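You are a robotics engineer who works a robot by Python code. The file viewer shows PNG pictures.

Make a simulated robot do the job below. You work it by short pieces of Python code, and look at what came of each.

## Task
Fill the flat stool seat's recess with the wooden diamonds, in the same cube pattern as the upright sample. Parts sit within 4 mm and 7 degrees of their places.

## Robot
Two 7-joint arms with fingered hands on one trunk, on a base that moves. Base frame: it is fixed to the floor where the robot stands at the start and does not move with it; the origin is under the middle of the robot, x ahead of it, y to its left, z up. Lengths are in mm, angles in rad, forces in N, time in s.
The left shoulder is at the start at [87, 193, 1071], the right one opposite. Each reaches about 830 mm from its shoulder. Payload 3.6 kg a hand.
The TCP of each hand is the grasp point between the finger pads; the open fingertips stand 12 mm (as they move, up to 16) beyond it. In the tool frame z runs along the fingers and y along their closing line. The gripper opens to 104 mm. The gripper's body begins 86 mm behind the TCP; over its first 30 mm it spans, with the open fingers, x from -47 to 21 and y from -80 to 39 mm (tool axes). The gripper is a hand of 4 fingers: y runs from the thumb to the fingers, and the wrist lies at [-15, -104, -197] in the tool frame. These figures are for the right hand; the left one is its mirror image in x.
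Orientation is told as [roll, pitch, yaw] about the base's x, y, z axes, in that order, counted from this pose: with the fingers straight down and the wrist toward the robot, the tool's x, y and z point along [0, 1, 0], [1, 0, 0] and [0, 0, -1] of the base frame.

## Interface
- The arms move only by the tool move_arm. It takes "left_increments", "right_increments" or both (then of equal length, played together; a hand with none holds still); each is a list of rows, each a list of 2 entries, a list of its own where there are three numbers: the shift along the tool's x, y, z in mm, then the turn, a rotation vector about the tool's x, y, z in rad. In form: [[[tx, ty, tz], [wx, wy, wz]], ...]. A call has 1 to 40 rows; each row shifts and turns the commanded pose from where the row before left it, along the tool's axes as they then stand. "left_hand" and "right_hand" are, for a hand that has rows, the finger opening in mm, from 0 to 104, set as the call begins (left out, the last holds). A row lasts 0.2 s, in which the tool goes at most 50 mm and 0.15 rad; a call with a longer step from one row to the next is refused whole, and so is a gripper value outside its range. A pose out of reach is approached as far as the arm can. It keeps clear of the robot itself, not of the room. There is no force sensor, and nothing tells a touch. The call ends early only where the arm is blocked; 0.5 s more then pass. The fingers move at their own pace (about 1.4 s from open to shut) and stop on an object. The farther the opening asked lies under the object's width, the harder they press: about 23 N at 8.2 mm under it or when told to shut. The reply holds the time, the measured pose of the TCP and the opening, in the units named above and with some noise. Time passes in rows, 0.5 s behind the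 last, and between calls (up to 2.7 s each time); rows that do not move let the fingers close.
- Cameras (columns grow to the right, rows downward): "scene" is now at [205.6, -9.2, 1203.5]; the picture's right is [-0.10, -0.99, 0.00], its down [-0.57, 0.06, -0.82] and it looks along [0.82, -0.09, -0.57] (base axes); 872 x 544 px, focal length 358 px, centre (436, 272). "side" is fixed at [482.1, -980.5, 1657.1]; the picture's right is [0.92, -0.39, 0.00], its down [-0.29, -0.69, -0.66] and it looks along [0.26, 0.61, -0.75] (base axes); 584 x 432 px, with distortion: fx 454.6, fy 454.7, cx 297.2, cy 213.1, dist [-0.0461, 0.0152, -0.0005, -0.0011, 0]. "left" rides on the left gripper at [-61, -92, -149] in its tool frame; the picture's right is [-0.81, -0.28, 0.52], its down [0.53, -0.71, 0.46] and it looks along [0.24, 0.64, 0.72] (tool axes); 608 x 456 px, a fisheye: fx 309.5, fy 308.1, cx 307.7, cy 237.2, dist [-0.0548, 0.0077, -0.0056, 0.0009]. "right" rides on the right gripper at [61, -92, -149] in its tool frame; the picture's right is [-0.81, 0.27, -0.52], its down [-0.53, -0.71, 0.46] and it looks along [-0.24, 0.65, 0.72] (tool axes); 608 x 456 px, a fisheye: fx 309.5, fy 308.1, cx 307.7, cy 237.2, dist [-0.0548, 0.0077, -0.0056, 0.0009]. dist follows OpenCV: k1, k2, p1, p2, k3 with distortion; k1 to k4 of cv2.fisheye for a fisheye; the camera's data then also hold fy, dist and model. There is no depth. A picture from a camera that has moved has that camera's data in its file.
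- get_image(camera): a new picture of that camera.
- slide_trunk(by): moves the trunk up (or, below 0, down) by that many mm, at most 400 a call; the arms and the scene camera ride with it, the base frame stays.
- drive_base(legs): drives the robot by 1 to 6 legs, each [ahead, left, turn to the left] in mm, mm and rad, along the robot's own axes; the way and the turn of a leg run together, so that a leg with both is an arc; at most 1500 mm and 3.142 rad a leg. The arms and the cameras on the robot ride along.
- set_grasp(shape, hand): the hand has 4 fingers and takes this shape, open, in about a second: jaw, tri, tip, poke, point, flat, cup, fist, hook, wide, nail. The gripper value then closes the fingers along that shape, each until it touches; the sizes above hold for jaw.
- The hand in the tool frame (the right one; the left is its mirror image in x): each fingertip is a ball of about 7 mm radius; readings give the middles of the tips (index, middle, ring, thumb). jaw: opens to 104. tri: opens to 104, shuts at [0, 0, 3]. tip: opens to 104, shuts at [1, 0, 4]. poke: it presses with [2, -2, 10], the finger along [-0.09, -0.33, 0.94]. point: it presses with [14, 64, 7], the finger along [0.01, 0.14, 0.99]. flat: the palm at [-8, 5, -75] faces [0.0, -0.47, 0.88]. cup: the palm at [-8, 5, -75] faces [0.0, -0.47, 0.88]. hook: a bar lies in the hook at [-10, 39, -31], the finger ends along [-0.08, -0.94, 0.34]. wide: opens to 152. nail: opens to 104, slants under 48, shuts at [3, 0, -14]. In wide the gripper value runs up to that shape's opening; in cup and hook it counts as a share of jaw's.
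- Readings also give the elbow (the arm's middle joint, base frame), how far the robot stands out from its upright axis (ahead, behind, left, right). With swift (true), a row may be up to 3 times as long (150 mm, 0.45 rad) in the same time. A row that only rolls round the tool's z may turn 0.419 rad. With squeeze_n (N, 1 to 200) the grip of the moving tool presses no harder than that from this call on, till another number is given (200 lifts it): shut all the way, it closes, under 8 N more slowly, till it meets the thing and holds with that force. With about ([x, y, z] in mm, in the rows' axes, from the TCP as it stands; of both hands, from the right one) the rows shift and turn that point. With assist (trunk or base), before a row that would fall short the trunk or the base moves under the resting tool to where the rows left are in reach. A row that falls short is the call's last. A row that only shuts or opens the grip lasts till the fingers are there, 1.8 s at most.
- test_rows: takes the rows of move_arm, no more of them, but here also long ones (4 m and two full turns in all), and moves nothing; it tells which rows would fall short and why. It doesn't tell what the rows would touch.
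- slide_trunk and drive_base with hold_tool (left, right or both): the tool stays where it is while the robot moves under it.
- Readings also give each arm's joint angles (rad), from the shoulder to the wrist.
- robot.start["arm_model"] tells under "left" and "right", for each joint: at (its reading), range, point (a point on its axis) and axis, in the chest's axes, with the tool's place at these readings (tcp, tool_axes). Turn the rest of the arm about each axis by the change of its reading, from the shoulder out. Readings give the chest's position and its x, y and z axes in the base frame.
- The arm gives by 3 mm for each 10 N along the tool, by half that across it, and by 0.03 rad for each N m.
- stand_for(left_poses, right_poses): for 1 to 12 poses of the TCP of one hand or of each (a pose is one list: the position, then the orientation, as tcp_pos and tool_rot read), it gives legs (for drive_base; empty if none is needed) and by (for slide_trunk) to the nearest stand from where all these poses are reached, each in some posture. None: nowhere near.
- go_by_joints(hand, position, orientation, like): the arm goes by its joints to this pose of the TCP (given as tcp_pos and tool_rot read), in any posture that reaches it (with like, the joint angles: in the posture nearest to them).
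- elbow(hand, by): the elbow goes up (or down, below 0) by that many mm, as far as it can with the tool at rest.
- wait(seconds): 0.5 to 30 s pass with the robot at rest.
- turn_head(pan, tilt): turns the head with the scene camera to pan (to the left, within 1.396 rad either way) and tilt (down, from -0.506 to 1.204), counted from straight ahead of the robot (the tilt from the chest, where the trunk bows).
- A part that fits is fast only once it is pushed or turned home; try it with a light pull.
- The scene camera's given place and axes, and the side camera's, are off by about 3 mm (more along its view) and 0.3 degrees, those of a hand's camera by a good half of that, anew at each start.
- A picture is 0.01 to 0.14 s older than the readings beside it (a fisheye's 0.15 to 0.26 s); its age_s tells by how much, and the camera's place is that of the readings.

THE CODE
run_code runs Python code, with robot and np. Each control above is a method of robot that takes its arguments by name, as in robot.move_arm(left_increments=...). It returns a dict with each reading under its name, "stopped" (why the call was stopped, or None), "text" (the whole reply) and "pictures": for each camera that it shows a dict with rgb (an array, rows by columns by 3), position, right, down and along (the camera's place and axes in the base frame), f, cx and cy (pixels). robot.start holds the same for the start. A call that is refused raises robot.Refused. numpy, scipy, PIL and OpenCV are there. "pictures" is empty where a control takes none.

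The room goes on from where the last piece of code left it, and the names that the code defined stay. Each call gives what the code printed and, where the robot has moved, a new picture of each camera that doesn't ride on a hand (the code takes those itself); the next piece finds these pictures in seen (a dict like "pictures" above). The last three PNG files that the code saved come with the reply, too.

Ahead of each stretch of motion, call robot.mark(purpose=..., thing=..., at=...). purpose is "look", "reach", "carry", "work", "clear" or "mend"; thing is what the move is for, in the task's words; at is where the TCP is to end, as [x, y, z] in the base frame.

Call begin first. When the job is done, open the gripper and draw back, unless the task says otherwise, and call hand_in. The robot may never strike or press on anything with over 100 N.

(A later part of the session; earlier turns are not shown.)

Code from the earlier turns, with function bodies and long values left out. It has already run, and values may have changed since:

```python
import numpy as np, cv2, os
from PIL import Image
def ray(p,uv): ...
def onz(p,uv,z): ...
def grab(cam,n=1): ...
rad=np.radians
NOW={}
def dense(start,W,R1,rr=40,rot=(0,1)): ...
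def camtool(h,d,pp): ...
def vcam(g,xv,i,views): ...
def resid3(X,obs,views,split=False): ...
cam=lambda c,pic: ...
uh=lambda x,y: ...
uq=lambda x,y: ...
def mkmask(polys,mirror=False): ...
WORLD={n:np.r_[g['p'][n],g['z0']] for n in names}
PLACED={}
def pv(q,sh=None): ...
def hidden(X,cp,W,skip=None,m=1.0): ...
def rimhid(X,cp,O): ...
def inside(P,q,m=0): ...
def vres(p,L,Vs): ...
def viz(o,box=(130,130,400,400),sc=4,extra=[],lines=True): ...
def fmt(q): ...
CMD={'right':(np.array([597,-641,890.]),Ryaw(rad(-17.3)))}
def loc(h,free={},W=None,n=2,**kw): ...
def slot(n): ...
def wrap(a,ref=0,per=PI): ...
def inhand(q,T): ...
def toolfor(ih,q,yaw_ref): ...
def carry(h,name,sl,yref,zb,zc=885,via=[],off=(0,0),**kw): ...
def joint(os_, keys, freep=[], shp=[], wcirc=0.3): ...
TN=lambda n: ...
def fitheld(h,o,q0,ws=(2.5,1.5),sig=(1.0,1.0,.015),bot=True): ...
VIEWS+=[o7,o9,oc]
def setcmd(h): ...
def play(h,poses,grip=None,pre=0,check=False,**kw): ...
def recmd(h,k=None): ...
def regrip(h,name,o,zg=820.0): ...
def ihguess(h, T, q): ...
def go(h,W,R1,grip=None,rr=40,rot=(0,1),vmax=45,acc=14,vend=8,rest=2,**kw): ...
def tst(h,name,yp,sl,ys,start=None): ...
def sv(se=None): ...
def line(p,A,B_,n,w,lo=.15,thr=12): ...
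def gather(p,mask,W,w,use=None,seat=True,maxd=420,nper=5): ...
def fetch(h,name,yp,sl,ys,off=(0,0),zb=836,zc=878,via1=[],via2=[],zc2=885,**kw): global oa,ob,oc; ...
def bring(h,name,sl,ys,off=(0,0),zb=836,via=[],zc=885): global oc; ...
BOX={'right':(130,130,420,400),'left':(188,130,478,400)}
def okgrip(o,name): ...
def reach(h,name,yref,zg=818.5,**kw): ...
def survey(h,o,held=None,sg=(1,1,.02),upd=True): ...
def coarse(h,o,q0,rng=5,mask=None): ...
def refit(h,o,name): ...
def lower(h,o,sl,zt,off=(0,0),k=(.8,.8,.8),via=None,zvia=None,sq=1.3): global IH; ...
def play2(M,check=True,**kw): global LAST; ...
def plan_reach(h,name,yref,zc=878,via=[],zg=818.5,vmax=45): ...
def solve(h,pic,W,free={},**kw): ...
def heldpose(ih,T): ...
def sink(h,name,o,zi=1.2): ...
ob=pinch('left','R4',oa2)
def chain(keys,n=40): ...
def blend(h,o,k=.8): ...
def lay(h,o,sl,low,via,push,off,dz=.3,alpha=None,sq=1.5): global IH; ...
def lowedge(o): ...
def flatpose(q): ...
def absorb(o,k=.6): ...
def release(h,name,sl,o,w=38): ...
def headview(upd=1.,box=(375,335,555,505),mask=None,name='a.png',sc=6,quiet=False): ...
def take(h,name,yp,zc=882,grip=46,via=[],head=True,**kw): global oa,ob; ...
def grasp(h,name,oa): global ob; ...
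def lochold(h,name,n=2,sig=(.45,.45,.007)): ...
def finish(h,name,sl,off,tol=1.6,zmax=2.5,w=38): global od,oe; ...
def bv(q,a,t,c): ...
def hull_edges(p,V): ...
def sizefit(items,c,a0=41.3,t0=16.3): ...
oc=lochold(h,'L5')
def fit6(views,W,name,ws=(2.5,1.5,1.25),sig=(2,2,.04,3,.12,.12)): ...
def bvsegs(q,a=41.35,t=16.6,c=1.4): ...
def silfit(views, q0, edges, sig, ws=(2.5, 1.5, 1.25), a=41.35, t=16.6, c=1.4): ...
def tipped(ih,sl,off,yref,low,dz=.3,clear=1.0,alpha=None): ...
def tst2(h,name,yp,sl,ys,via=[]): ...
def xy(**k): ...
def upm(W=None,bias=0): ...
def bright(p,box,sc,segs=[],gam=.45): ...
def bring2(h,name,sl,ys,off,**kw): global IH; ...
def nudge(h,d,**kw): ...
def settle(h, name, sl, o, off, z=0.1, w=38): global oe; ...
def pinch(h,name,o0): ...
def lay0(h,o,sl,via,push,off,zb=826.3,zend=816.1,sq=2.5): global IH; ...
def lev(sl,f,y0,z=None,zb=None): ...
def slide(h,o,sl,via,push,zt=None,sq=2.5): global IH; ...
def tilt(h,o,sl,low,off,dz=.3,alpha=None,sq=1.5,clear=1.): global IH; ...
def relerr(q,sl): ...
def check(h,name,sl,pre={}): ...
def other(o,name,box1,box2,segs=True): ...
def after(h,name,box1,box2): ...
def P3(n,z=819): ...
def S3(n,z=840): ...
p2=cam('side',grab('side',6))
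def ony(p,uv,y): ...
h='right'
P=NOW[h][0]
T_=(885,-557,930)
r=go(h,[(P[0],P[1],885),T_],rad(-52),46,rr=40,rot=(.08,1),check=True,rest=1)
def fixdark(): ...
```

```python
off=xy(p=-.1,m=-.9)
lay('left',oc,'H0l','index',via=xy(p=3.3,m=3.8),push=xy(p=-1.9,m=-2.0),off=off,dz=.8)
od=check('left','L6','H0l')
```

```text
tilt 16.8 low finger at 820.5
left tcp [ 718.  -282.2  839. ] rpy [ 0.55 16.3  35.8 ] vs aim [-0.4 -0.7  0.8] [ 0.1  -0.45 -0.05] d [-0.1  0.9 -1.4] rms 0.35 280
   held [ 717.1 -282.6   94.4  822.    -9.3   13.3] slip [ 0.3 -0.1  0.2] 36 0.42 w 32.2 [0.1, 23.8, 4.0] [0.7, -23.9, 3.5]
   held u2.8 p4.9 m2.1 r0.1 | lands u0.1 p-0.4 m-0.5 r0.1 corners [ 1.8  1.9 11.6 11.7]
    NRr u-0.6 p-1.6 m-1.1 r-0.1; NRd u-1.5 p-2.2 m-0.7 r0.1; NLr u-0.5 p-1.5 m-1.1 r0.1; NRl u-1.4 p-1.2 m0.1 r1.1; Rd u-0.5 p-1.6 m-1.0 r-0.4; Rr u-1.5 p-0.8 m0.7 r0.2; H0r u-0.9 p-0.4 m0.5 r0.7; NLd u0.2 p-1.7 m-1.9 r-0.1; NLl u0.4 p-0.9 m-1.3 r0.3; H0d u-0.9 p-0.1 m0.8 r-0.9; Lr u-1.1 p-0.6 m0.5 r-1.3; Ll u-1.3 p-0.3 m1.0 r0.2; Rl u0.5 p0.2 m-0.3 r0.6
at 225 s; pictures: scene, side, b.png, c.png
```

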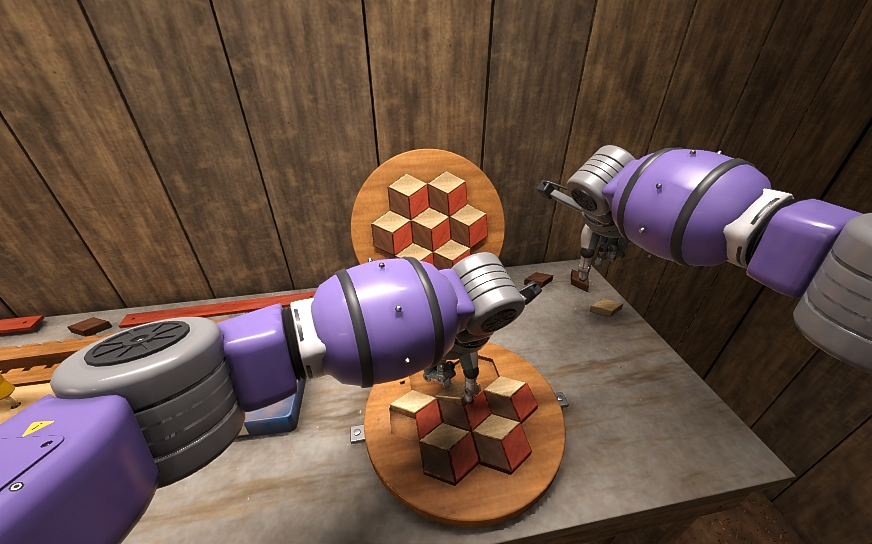

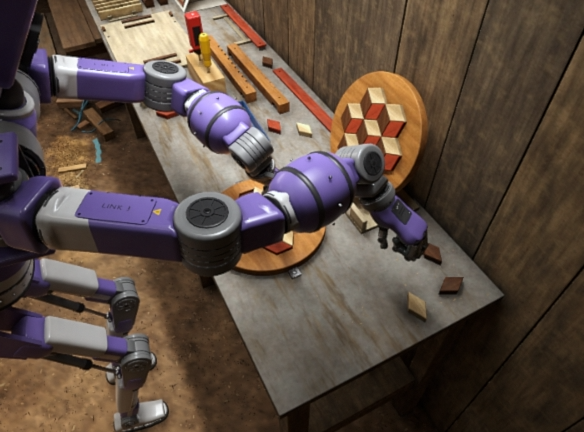

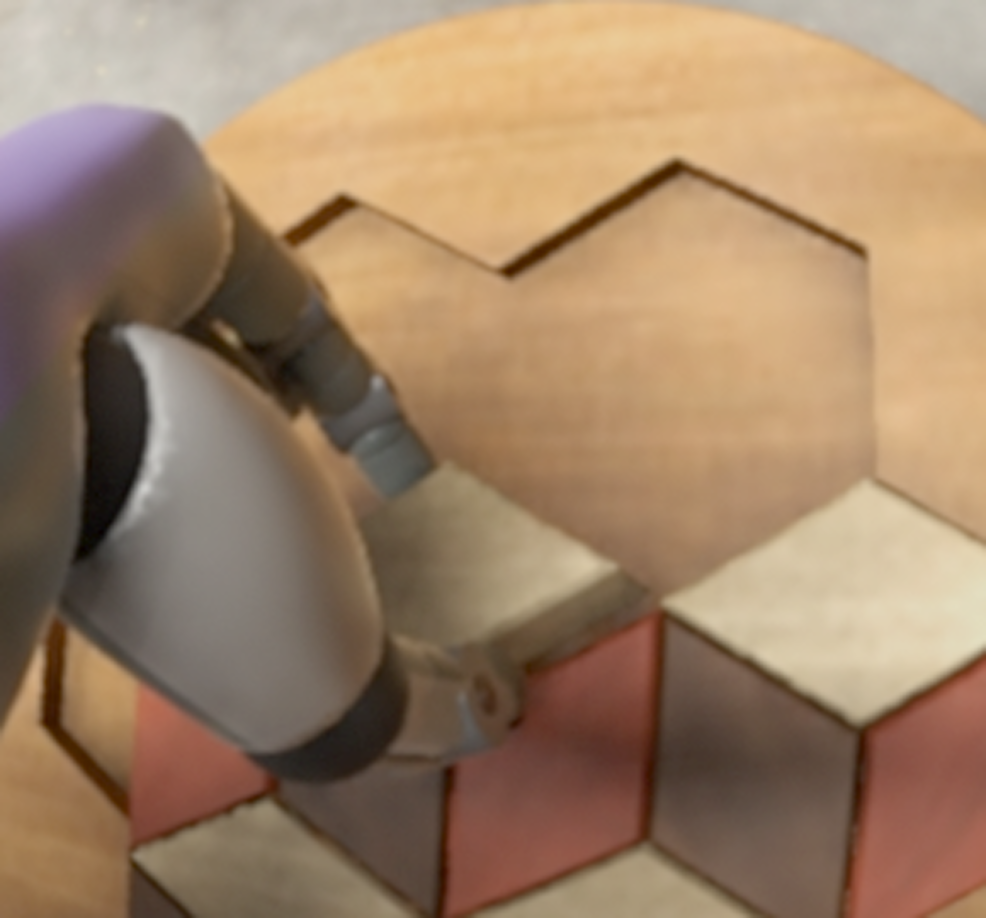

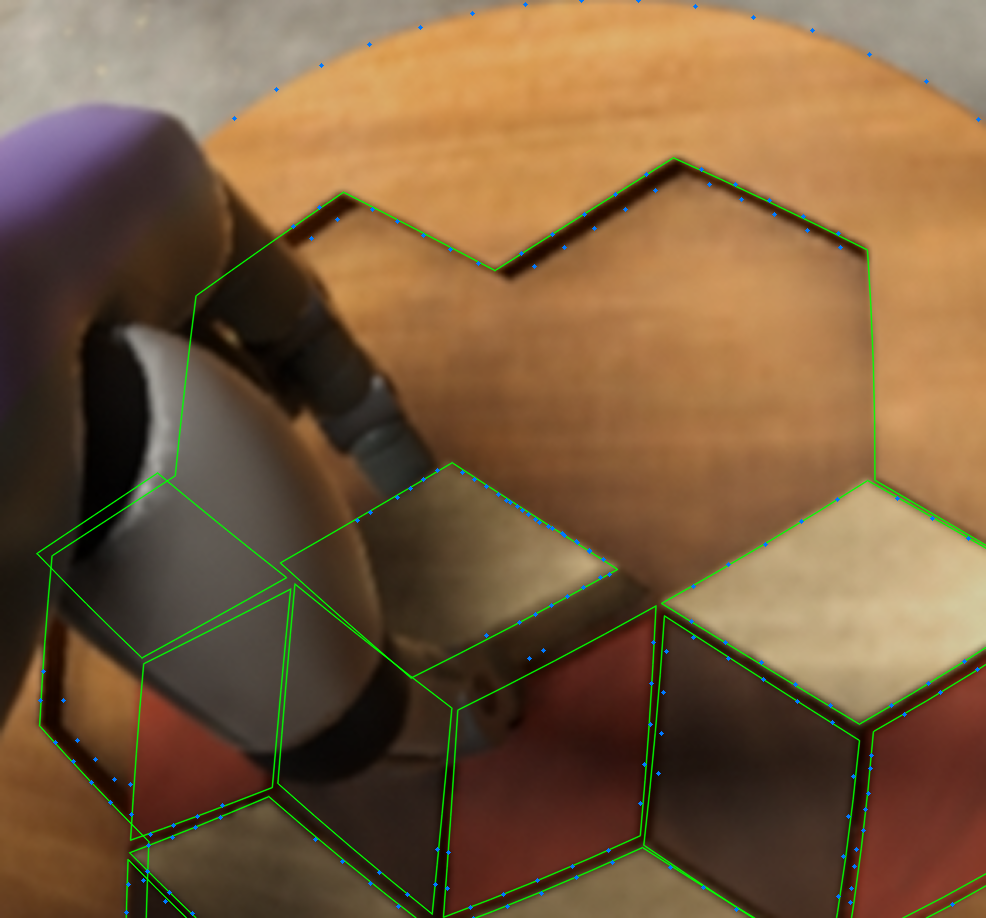

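```python
def release(h,name,sl,o,w=38):
    P=NOW[h][0];robot.mark(purpose='clear',thing=TN(name),at=[round(float(P[0]),1),round(float(P[1]),1),878.])
    absorb(o,.6)
    r=play(h,[],w,pre=2)
    W=dict(WORLD);q0=flatpose(o['held']);W[name]=q0
    o2=loc(h,{},W,n=4,use=list(WORLD));qh,k,e=refit(h,o2,name);absorb(o2)
    WORLD[name]=qh;PLACED[name]=sl;VIEWS.append(o2)
    print('   released',name,sl,relerr(qh,sl),k,round(e,2),r[h+'_width'],r[h+'_fingertips'][0],r[h+'_fingertips'][3])
    Image.fromarray(bright(o2['c'],BOX[h],3.4,gam=.6)).save('b.png');Image.fromarray(viz(o2,BOX[h],3.4)).save('c.png');recmd(h);NOW[h]=o2['tool']
    return o2
oe=release('left','L6','H0l',od,38)
ps=grab('scene',4);Image.fromarray(bright(ps,(395,350,525,450),8,gam=.7)).save('a.png')
```

```text
left tcp [ 717.8 -282.3  839. ] rpy [ 0.5  16.27 35.74] vs aim [-0.1 -0.1 -0. ] [-0.05 -0.03 -0.06] vs cmd [-0.3 -0.9  0.3] d [-0.2  0.8 -1.6] rms 0.38 250 {'seat': 73} {}
   released L6 H0l u2.2 p4.0 m1.9 r3.2 28 0.24 36.4 [-0.1, 25.9, 4.6] [-0.1, -26.4, 3.4]
at 226 s; pictures: scene, side, b.png, c.png, a.png
```

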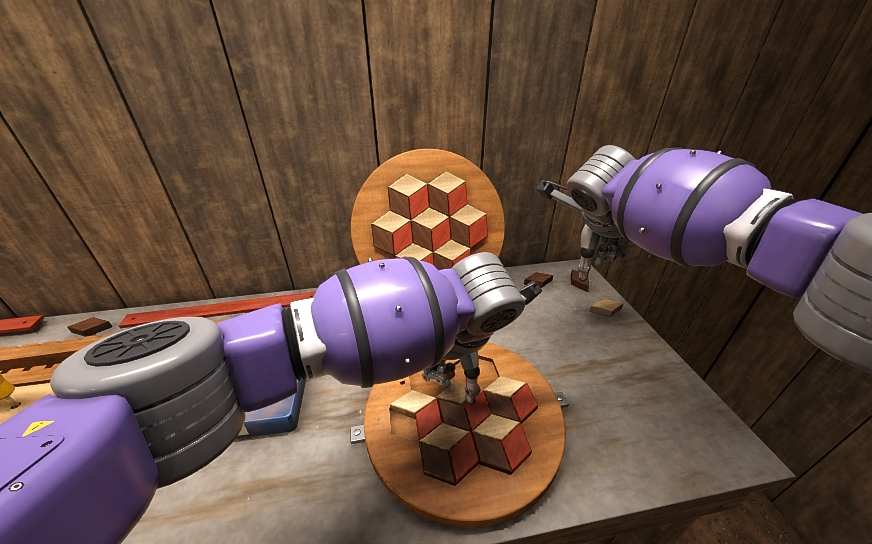

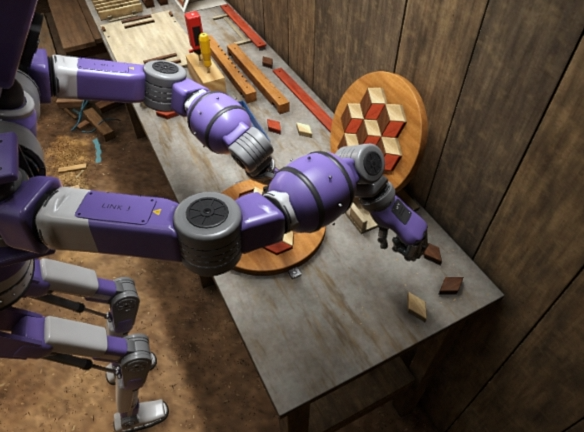

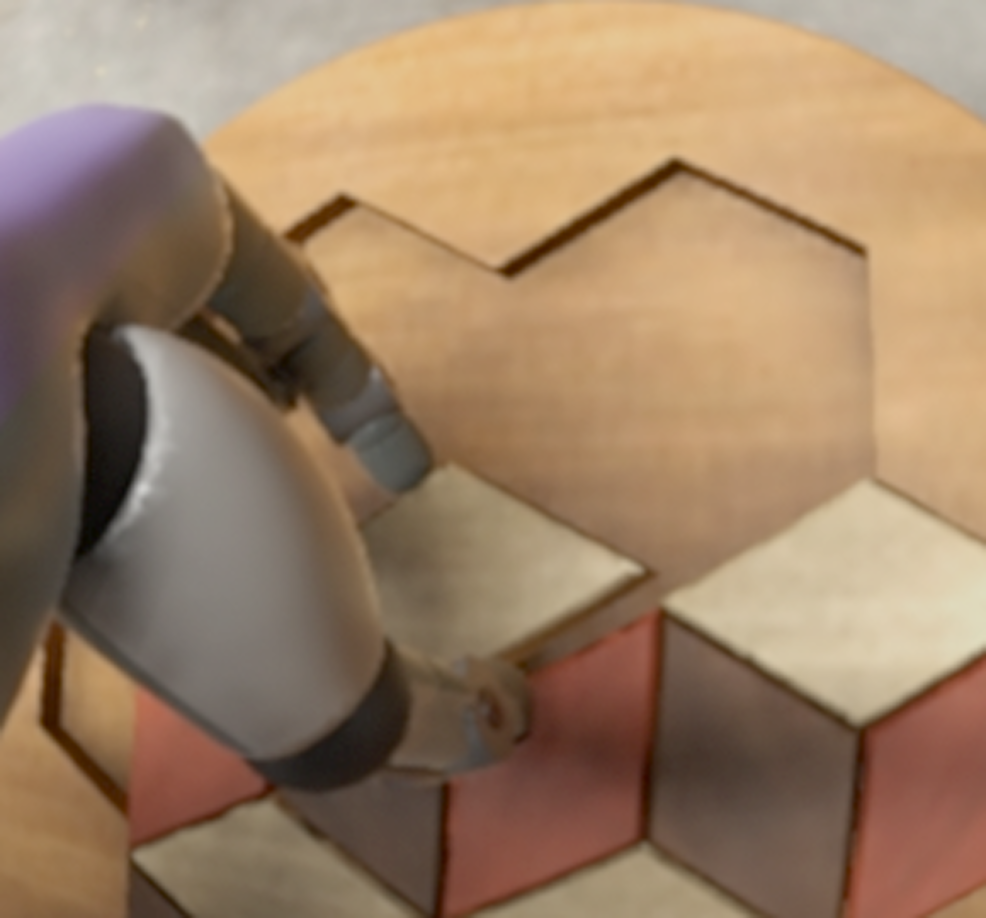

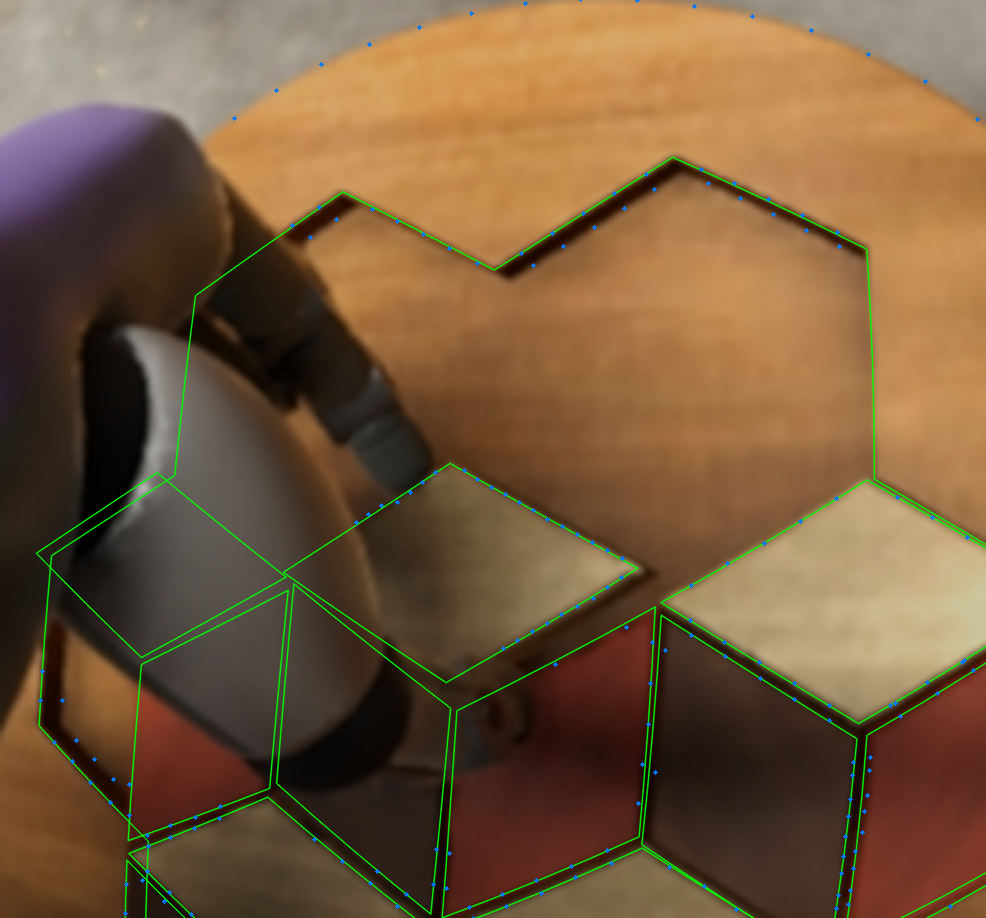

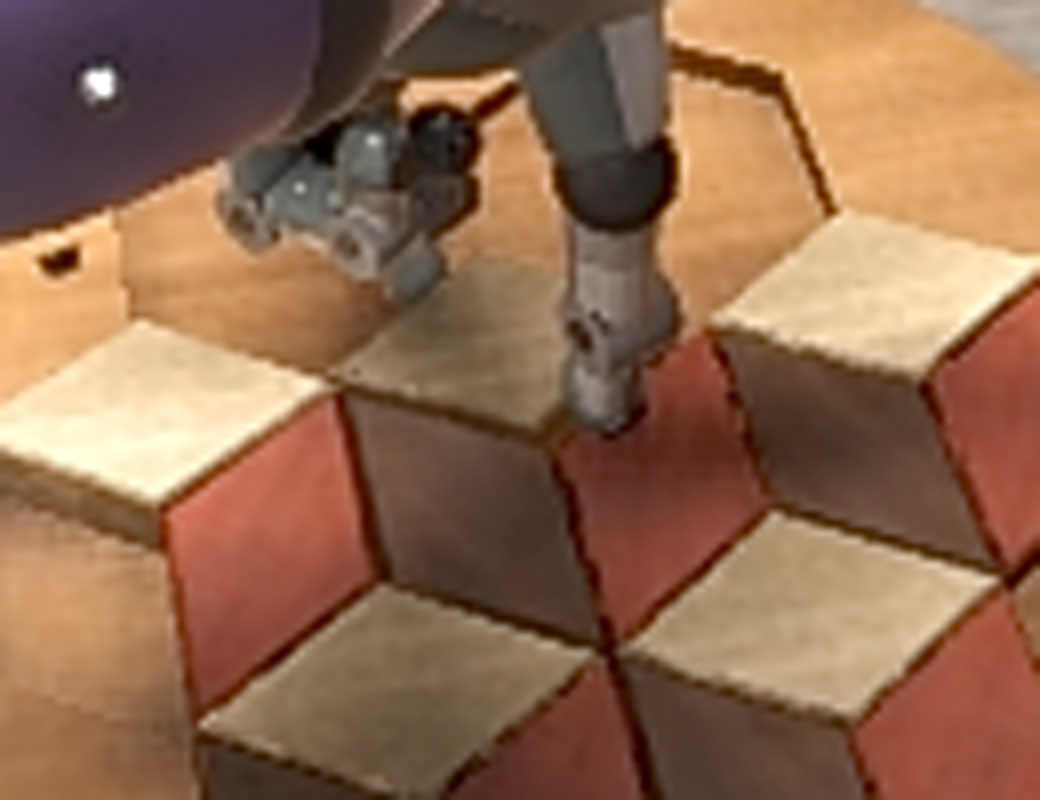

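```python
tst2('left','R5',-80,'FLr',-86)
print(take('left','R5',-80,zc=880))
print(upm(bias=.6))
Image.fromarray(viz(ob,BOX['left'],3)).save('b.png')
```

```text
left R5 -80 FLr -86 every row is in reach
left tcp [568.9 252.  819.1] rpy [  0.11  -0.24 -79.28] vs aim [-1.4  0.4  0.9] [ 0.11 -0.24  0.29] vs cmd [-1.4  0.4  0.9] d [-0.1 -0.1 -0.2] rms 0.2 10 {'R5': 10, 'seat': 0} {'R5': 0.2}
   piece [571.6 253.3 -19.5 800.6] map [570.2 252.4 -19.6 800.6] in tool [ 2.8 -0.7  2.1] elbow [309.6, 296.1, 1142.2] [1.562, 1.471, -1.539, 1.367, 2.337, -1.164, -1.815]
   head: NRr [-0.2 -1.6] -0.8 (20,0.21); NRd [ 0.3 -1.4] -1.5 (16,0.42); NLr [-0.7 -1. ] 0.0 (20,0.33); NRl [ 0.  -1.1] 1.0 (20,0.11); Rd [ 1.7 -1. ] -1.3 (15,0.34); Rr [ 0.3 -1.5] -0.2 (20,0.17); H0r [ 0.4 -1.2] 0.6 (20,0.33); NLd [-2.5 -0.4] -0.8 (15,0.30); NLl [-0.6  0. ] 0.5 (20,0.11); H0d [-0. -1.] -0.1 (20,0.47); Lr [ 0.2 -0.2] -0.7 (22,0.49); Ll [-0.3 -0.4] -1.5 (25,0.08); Rl [-0.   0.8] 0.8 (20,0.12); H0l [3.1 2.1] 2.9 (20,0.13)
left tcp [569.1 252.3 819.4] rpy [  0.14  -0.21 -79.25] vs aim [0.1 0.3 0.4] [0.03 0.03 0.03] vs cmd [-1.3  0.7  1.2] d [0. 0. 0.] rms 9 0 {'seat': 0} {}
   pinched 29.6 [571.5 253.5 -19.5 800.6] [572.2 253.5 -18.7 800.6] 28 0.17 in tool [ 3.3 -0.6  2.4] [-0.5, 23.3, 3.9] [0.4, -23.5, 3.4]
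True
NRr u-1.5 p-1.5 m-0.0 r-0.8; NRd u-1.4 p-1.0 m0.4 r-1.5; NLr u-0.9 p-1.6 m-0.7 r0.0; NRl u-1.1 p-1.1 m-0.0 r1.0; Rd u-1.1 p0.4 m1.4 r-1.3; Rr u-1.4 p-1.0 m0.4 r-0.2; H0r u-1.2 p-0.9 m0.3 r0.6; NLd u-0.1 p-2.7 m-2.6 r-0.8; NLl u0.1 p-1.0 m-1.1 r0.5; H0d u-0.9 p-1.1 m-0.2 r-0.1; Lr u-0.2 p-0.4 m-0.3 r-0.7; Ll u-0.3 p-0.9 m-0.6 r-1.5; Rl u0.8 p-0.1 m-0.9 r0.8; H0l u1.9 p3.3 m1.3 r2.9
at 233 s; pictures: scene, side, a.png, b.png
```

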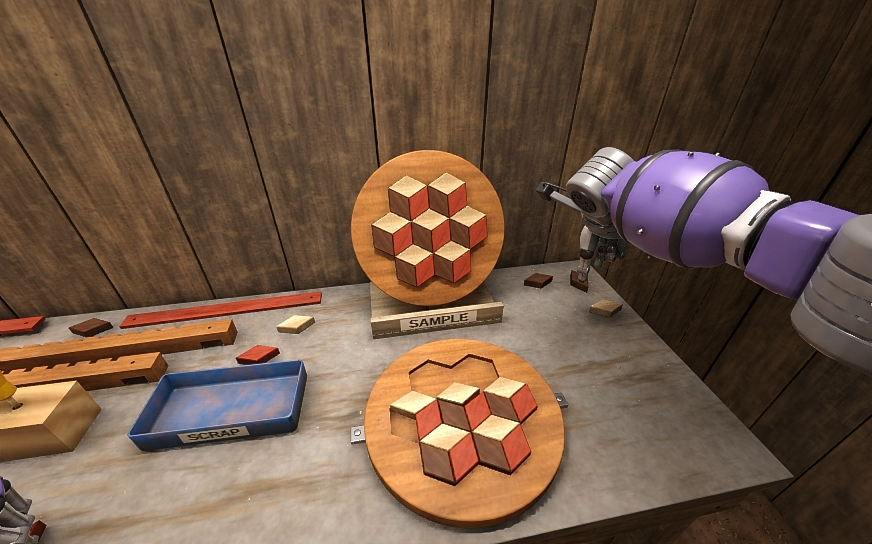

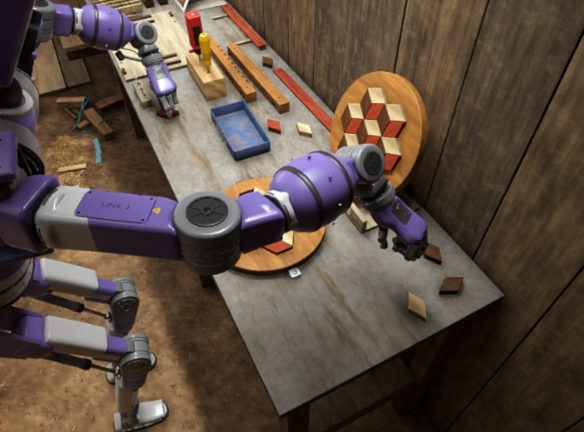

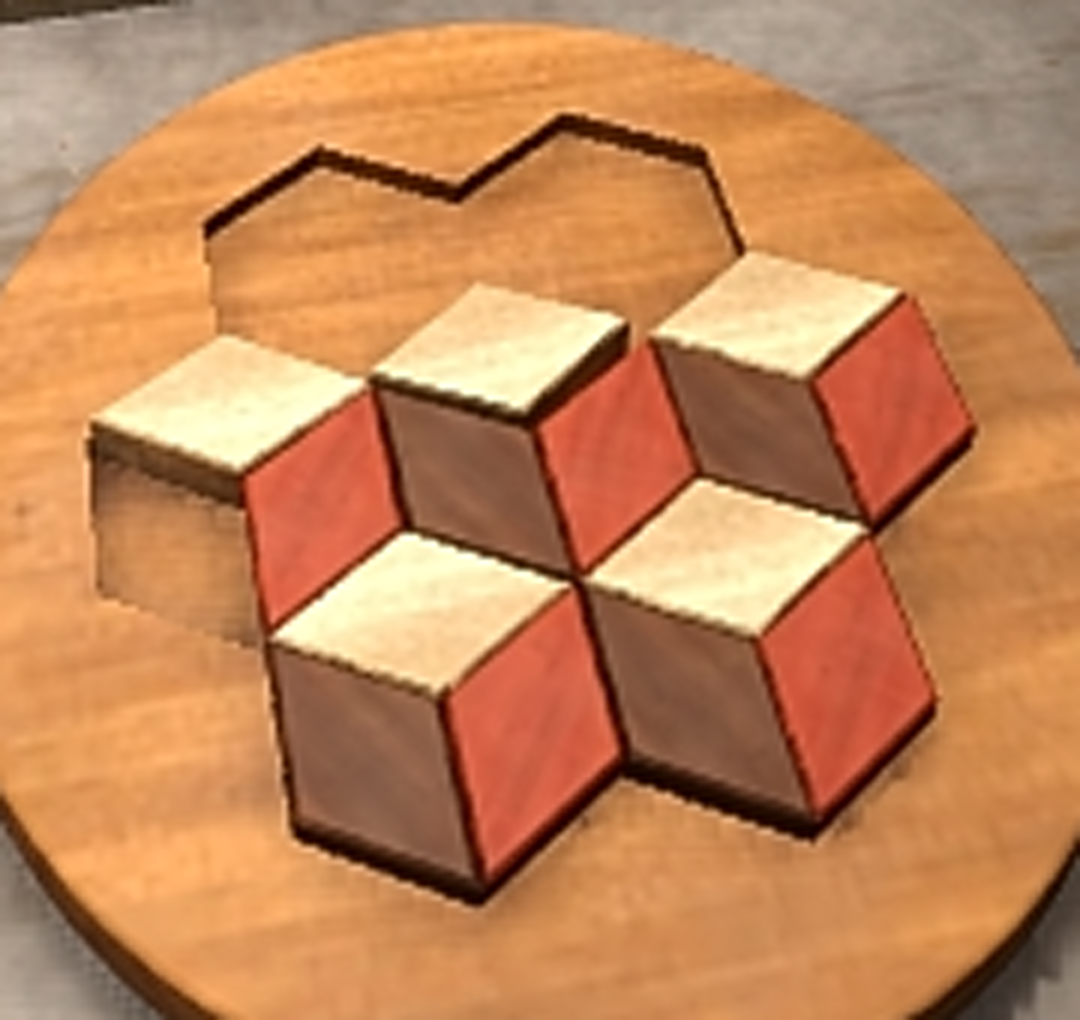

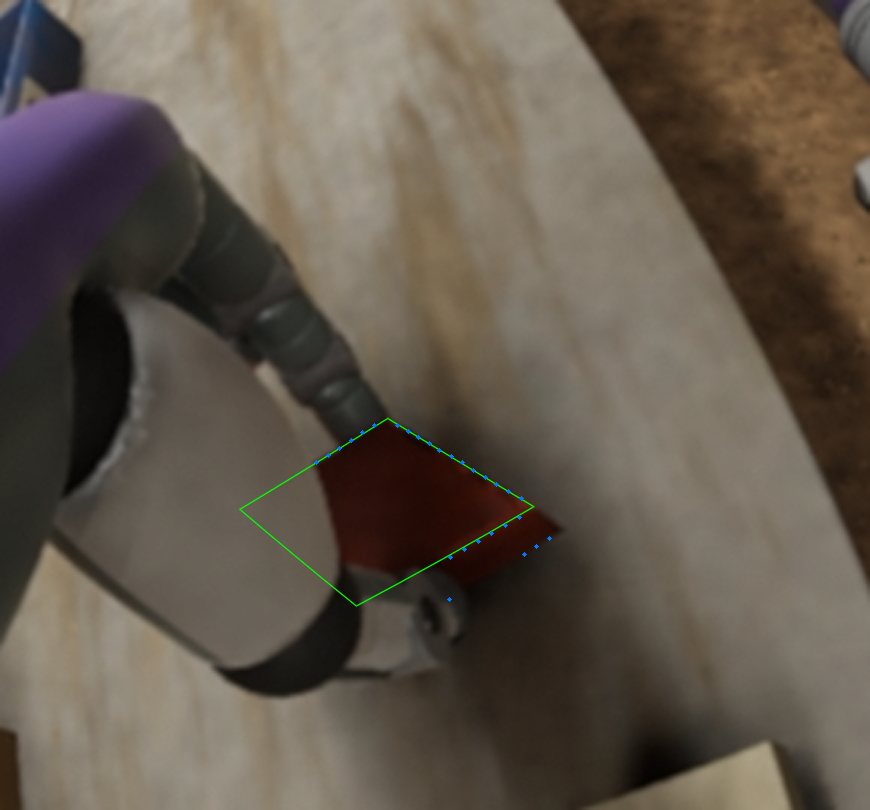

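```python
fixdark()
bring2('left','R5','FLr',-86,xy(p=7,u=1.5),zc=882)
```

```text
elbow [554.9, 49.3, 1092.6] [1.803, 0.283, -1.532, 1.178, 1.792, -0.935, -0.77]
left tcp [ 744.9 -262.6  854.5] rpy [ -0.1   -0.22 -86.3 ] vs aim [-2.3  1.3 -0.9] [-0.1  -0.22 -0.08] d [-0.2  0.1 -0.5] rms 0.33 380
   held [ 748.6 -261.6  -25.7  835.6   -0.     0.2] slip [0.4 0.2 0. ] 32 0.5 w 29.1 [-0.5, 23.3, 3.9] [0.4, -23.5, 3.4]
   hover err [5.3 3.5] -0.0
    NRr u-1.6 p-1.4 m0.2 r-0.7; NRd u-1.6 p-2.3 m-0.6 r-0.1; NLr u-1.0 p-1.1 m-0.1 r-0.3; NRl u-1.6 p-1.3 m0.3 r1.3; Rd u-1.9 p-0.6 m1.3 r-0.2; Rr u-1.7 p-0.9 m0.8 r-0.3; H0r u-1.5 p-0.7 m0.7 r0.6; NLd u0.3 p-1.1 m-1.5 r0.7; NLl u0.1 p-0.9 m-1.0 r0.3; H0d u-1.0 p-1.0 m0.0 r-0.3; Lr u0.2 p-0.3 m-0.6 r-0.6; Ll u-0.3 p-0.7 m-0.4 r-1.7; Rl u0.7 p0.3 m-0.5 r0.9; H0l u2.0 p3.3 m1.4 r3.5
at 237 s; pictures: scene, side, b.png
```

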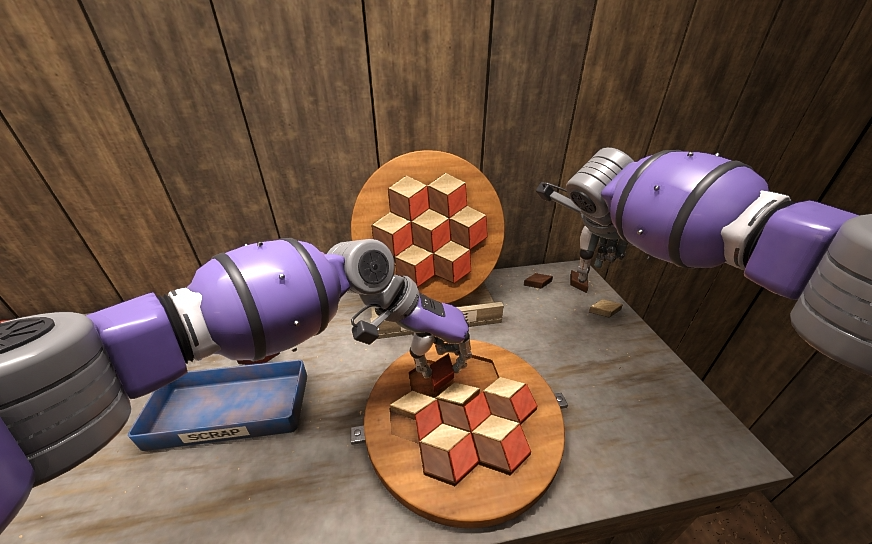

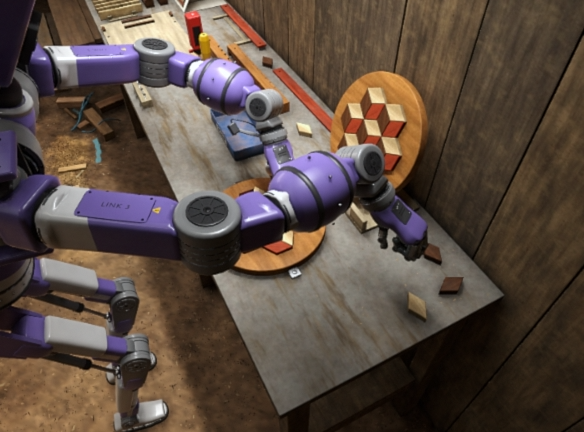

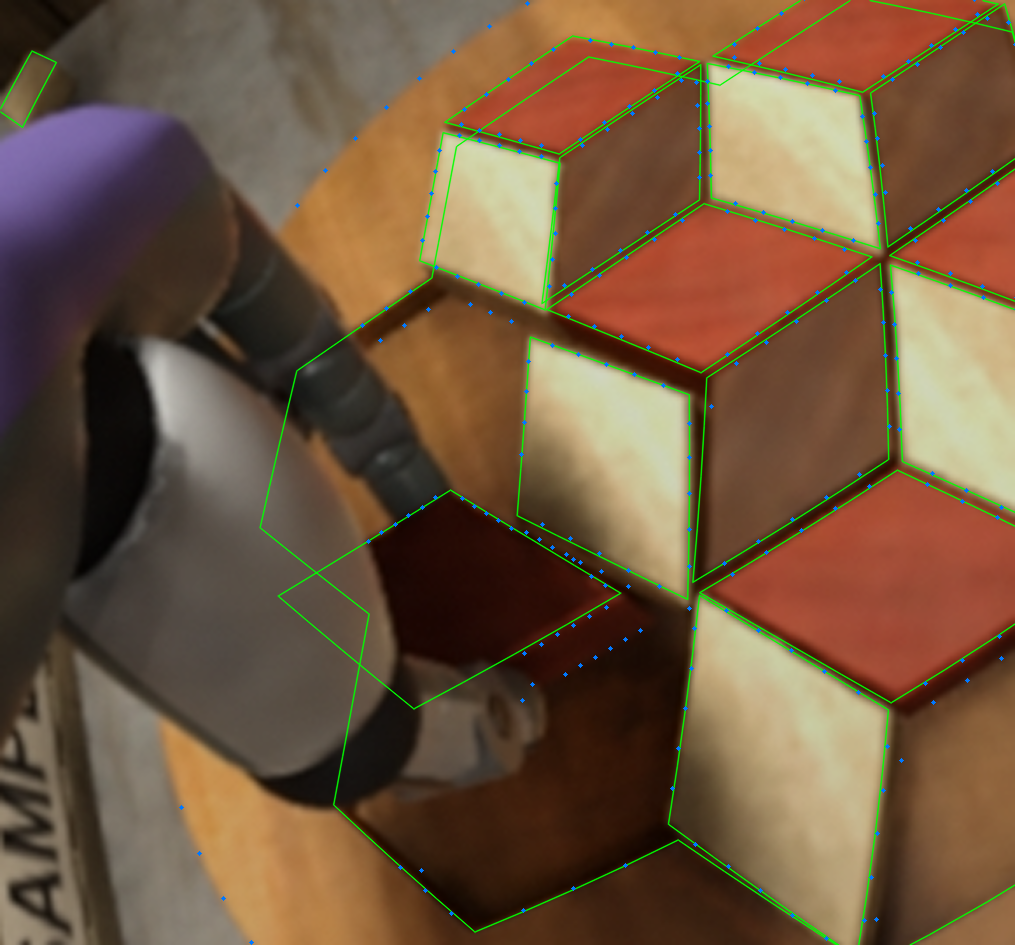

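```python
off=xy(p=-1.5,u=-.7)
lay0('left',oc,'FLr',via=xy(p=6.5,u=2),push=xy(p=-2.1,u=-1.0),off=off,zend=816.4,sq=3)
od=check('left','R5','FLr',pre={'H0l':xy(p=-1.2,m=-.5)})
```

```text
left tcp [ 739.4 -267.7  836.6] rpy [ -0.02  -0.3  -86.25] vs aim [ 1.1 -0.8  1.3] [-0.02 -0.3   0.  ] d [-0.9 -0.5 -0.2] rms 0.34 354
   held [ 743.2 -266.5  -25.7  817.7   -0.1    0.2] slip [ 0.   0.3 -0. ] 14 0.17 w 29.5 [-0.3, 21.9, 3.6] [1.4, -24.7, 3.0]
   held u-1.3 p-0.9 m0.4 r-0.0 | lands u-1.3 p-0.9 m0.4 r-0.0 corners [1.7 1.7 1.9 1.9]
    NRr u-1.8 p-1.6 m0.2 r-0.7; NRd u-1.6 p-2.4 m-0.8 r0.1; NLr u-1.0 p-1.1 m-0.1 r-0.3; NRl u-1.4 p-1.2 m0.2 r1.3; Rd u-2.0 p-0.7 m1.3 r0.1; Rr u-1.7 p-0.9 m0.8 r-0.4; H0r u-1.6 p-0.4 m1.2 r1.1; NLd u0.4 p-1.1 m-1.5 r0.7; NLl u-0.1 p-1.1 m-1.1 r0.8; H0d u-1.0 p-1.0 m0.0 r-0.3; Lr u0.3 p-0.5 m-0.8 r-0.7; Ll u-0.3 p-0.9 m-0.5 r-1.6; Rl u0.7 p0.1 m-0.5 r0.9; H0l u-0.1 p-1.5 m-1.4 r0.2
at 240 s; pictures: scene, side, b.png, c.png
```

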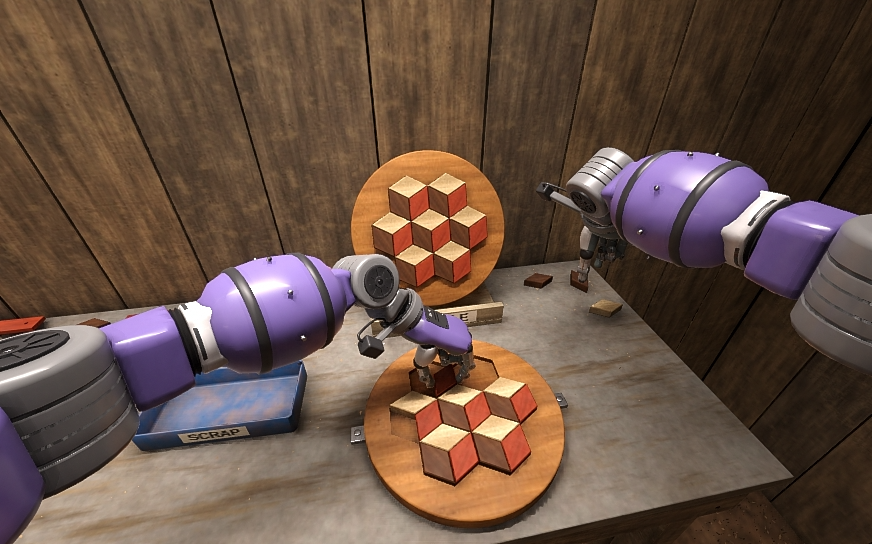

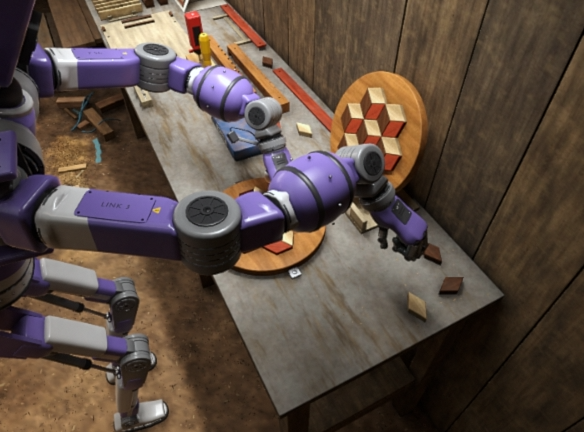

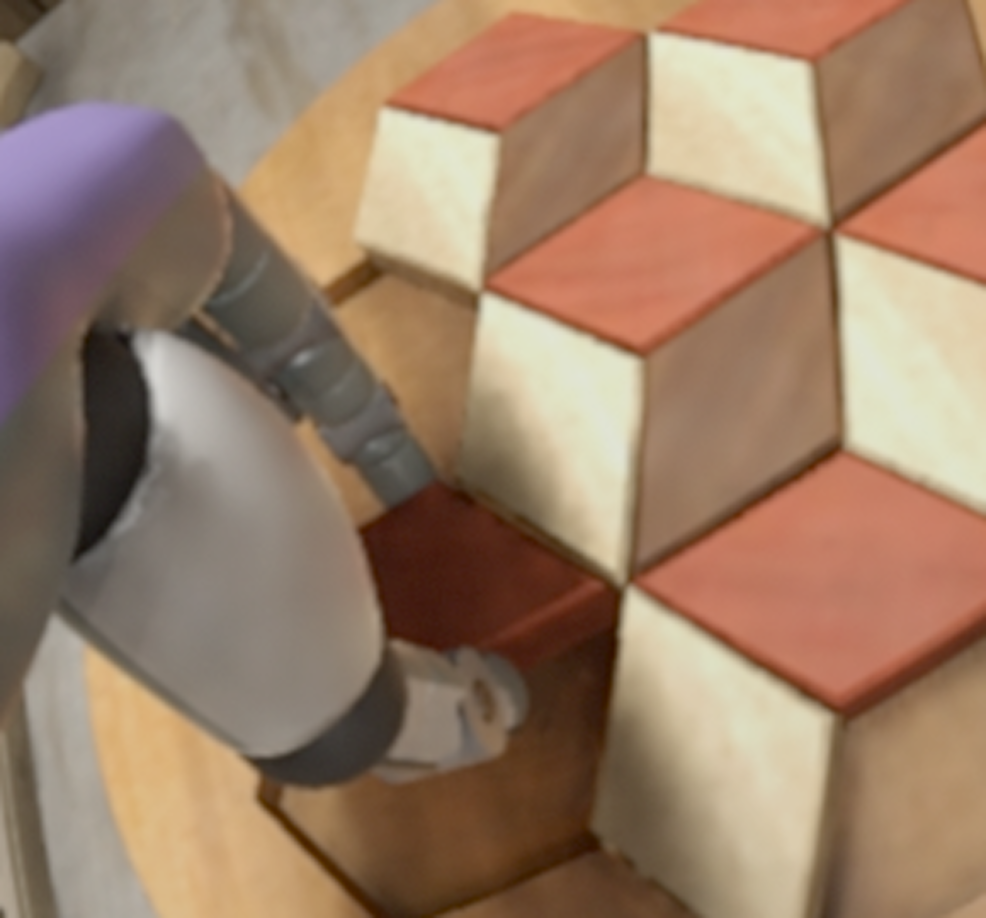

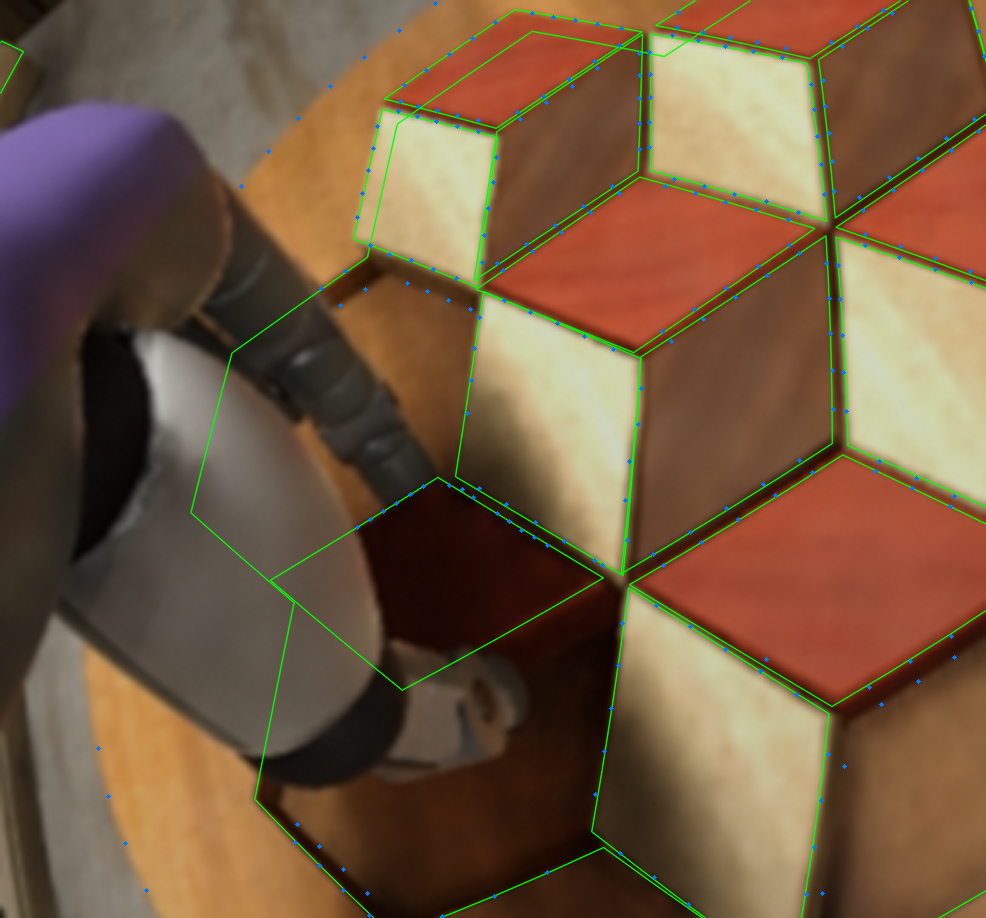

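```python
WORLD['L6'][:3]=od['W']['L6'][:3]
nudge('left',np.r_[xy(p=-.5,u=.2),-1.5],squeeze_n=1.5)
oe=release('left','R5','FLr',od,36)
ps=grab('scene',4);Image.fromarray(bright(ps,(395,335,525,435),8,gam=.7)).save('a.png')
```

```text
left tcp [ 738.3 -267.7  834.6] rpy [ -0.03  -0.32 -86.23] vs aim [-0.5 -0.1 -0.5] [-0.   -0.02  0.02] vs cmd [-1.1 -0.2  0.2] d [-0.9 -0.2 -0.2] rms 0.35 340 {'seat': 68} {}
   released R5 FLr u-0.3 p-3.7 m-3.3 r-2.2 23 0.29 33.6 [-0.1, 25.0, 4.8] [0.2, -26.3, 3.1]
at 242 s; pictures: scene, side, b.png, c.png, a.png
```

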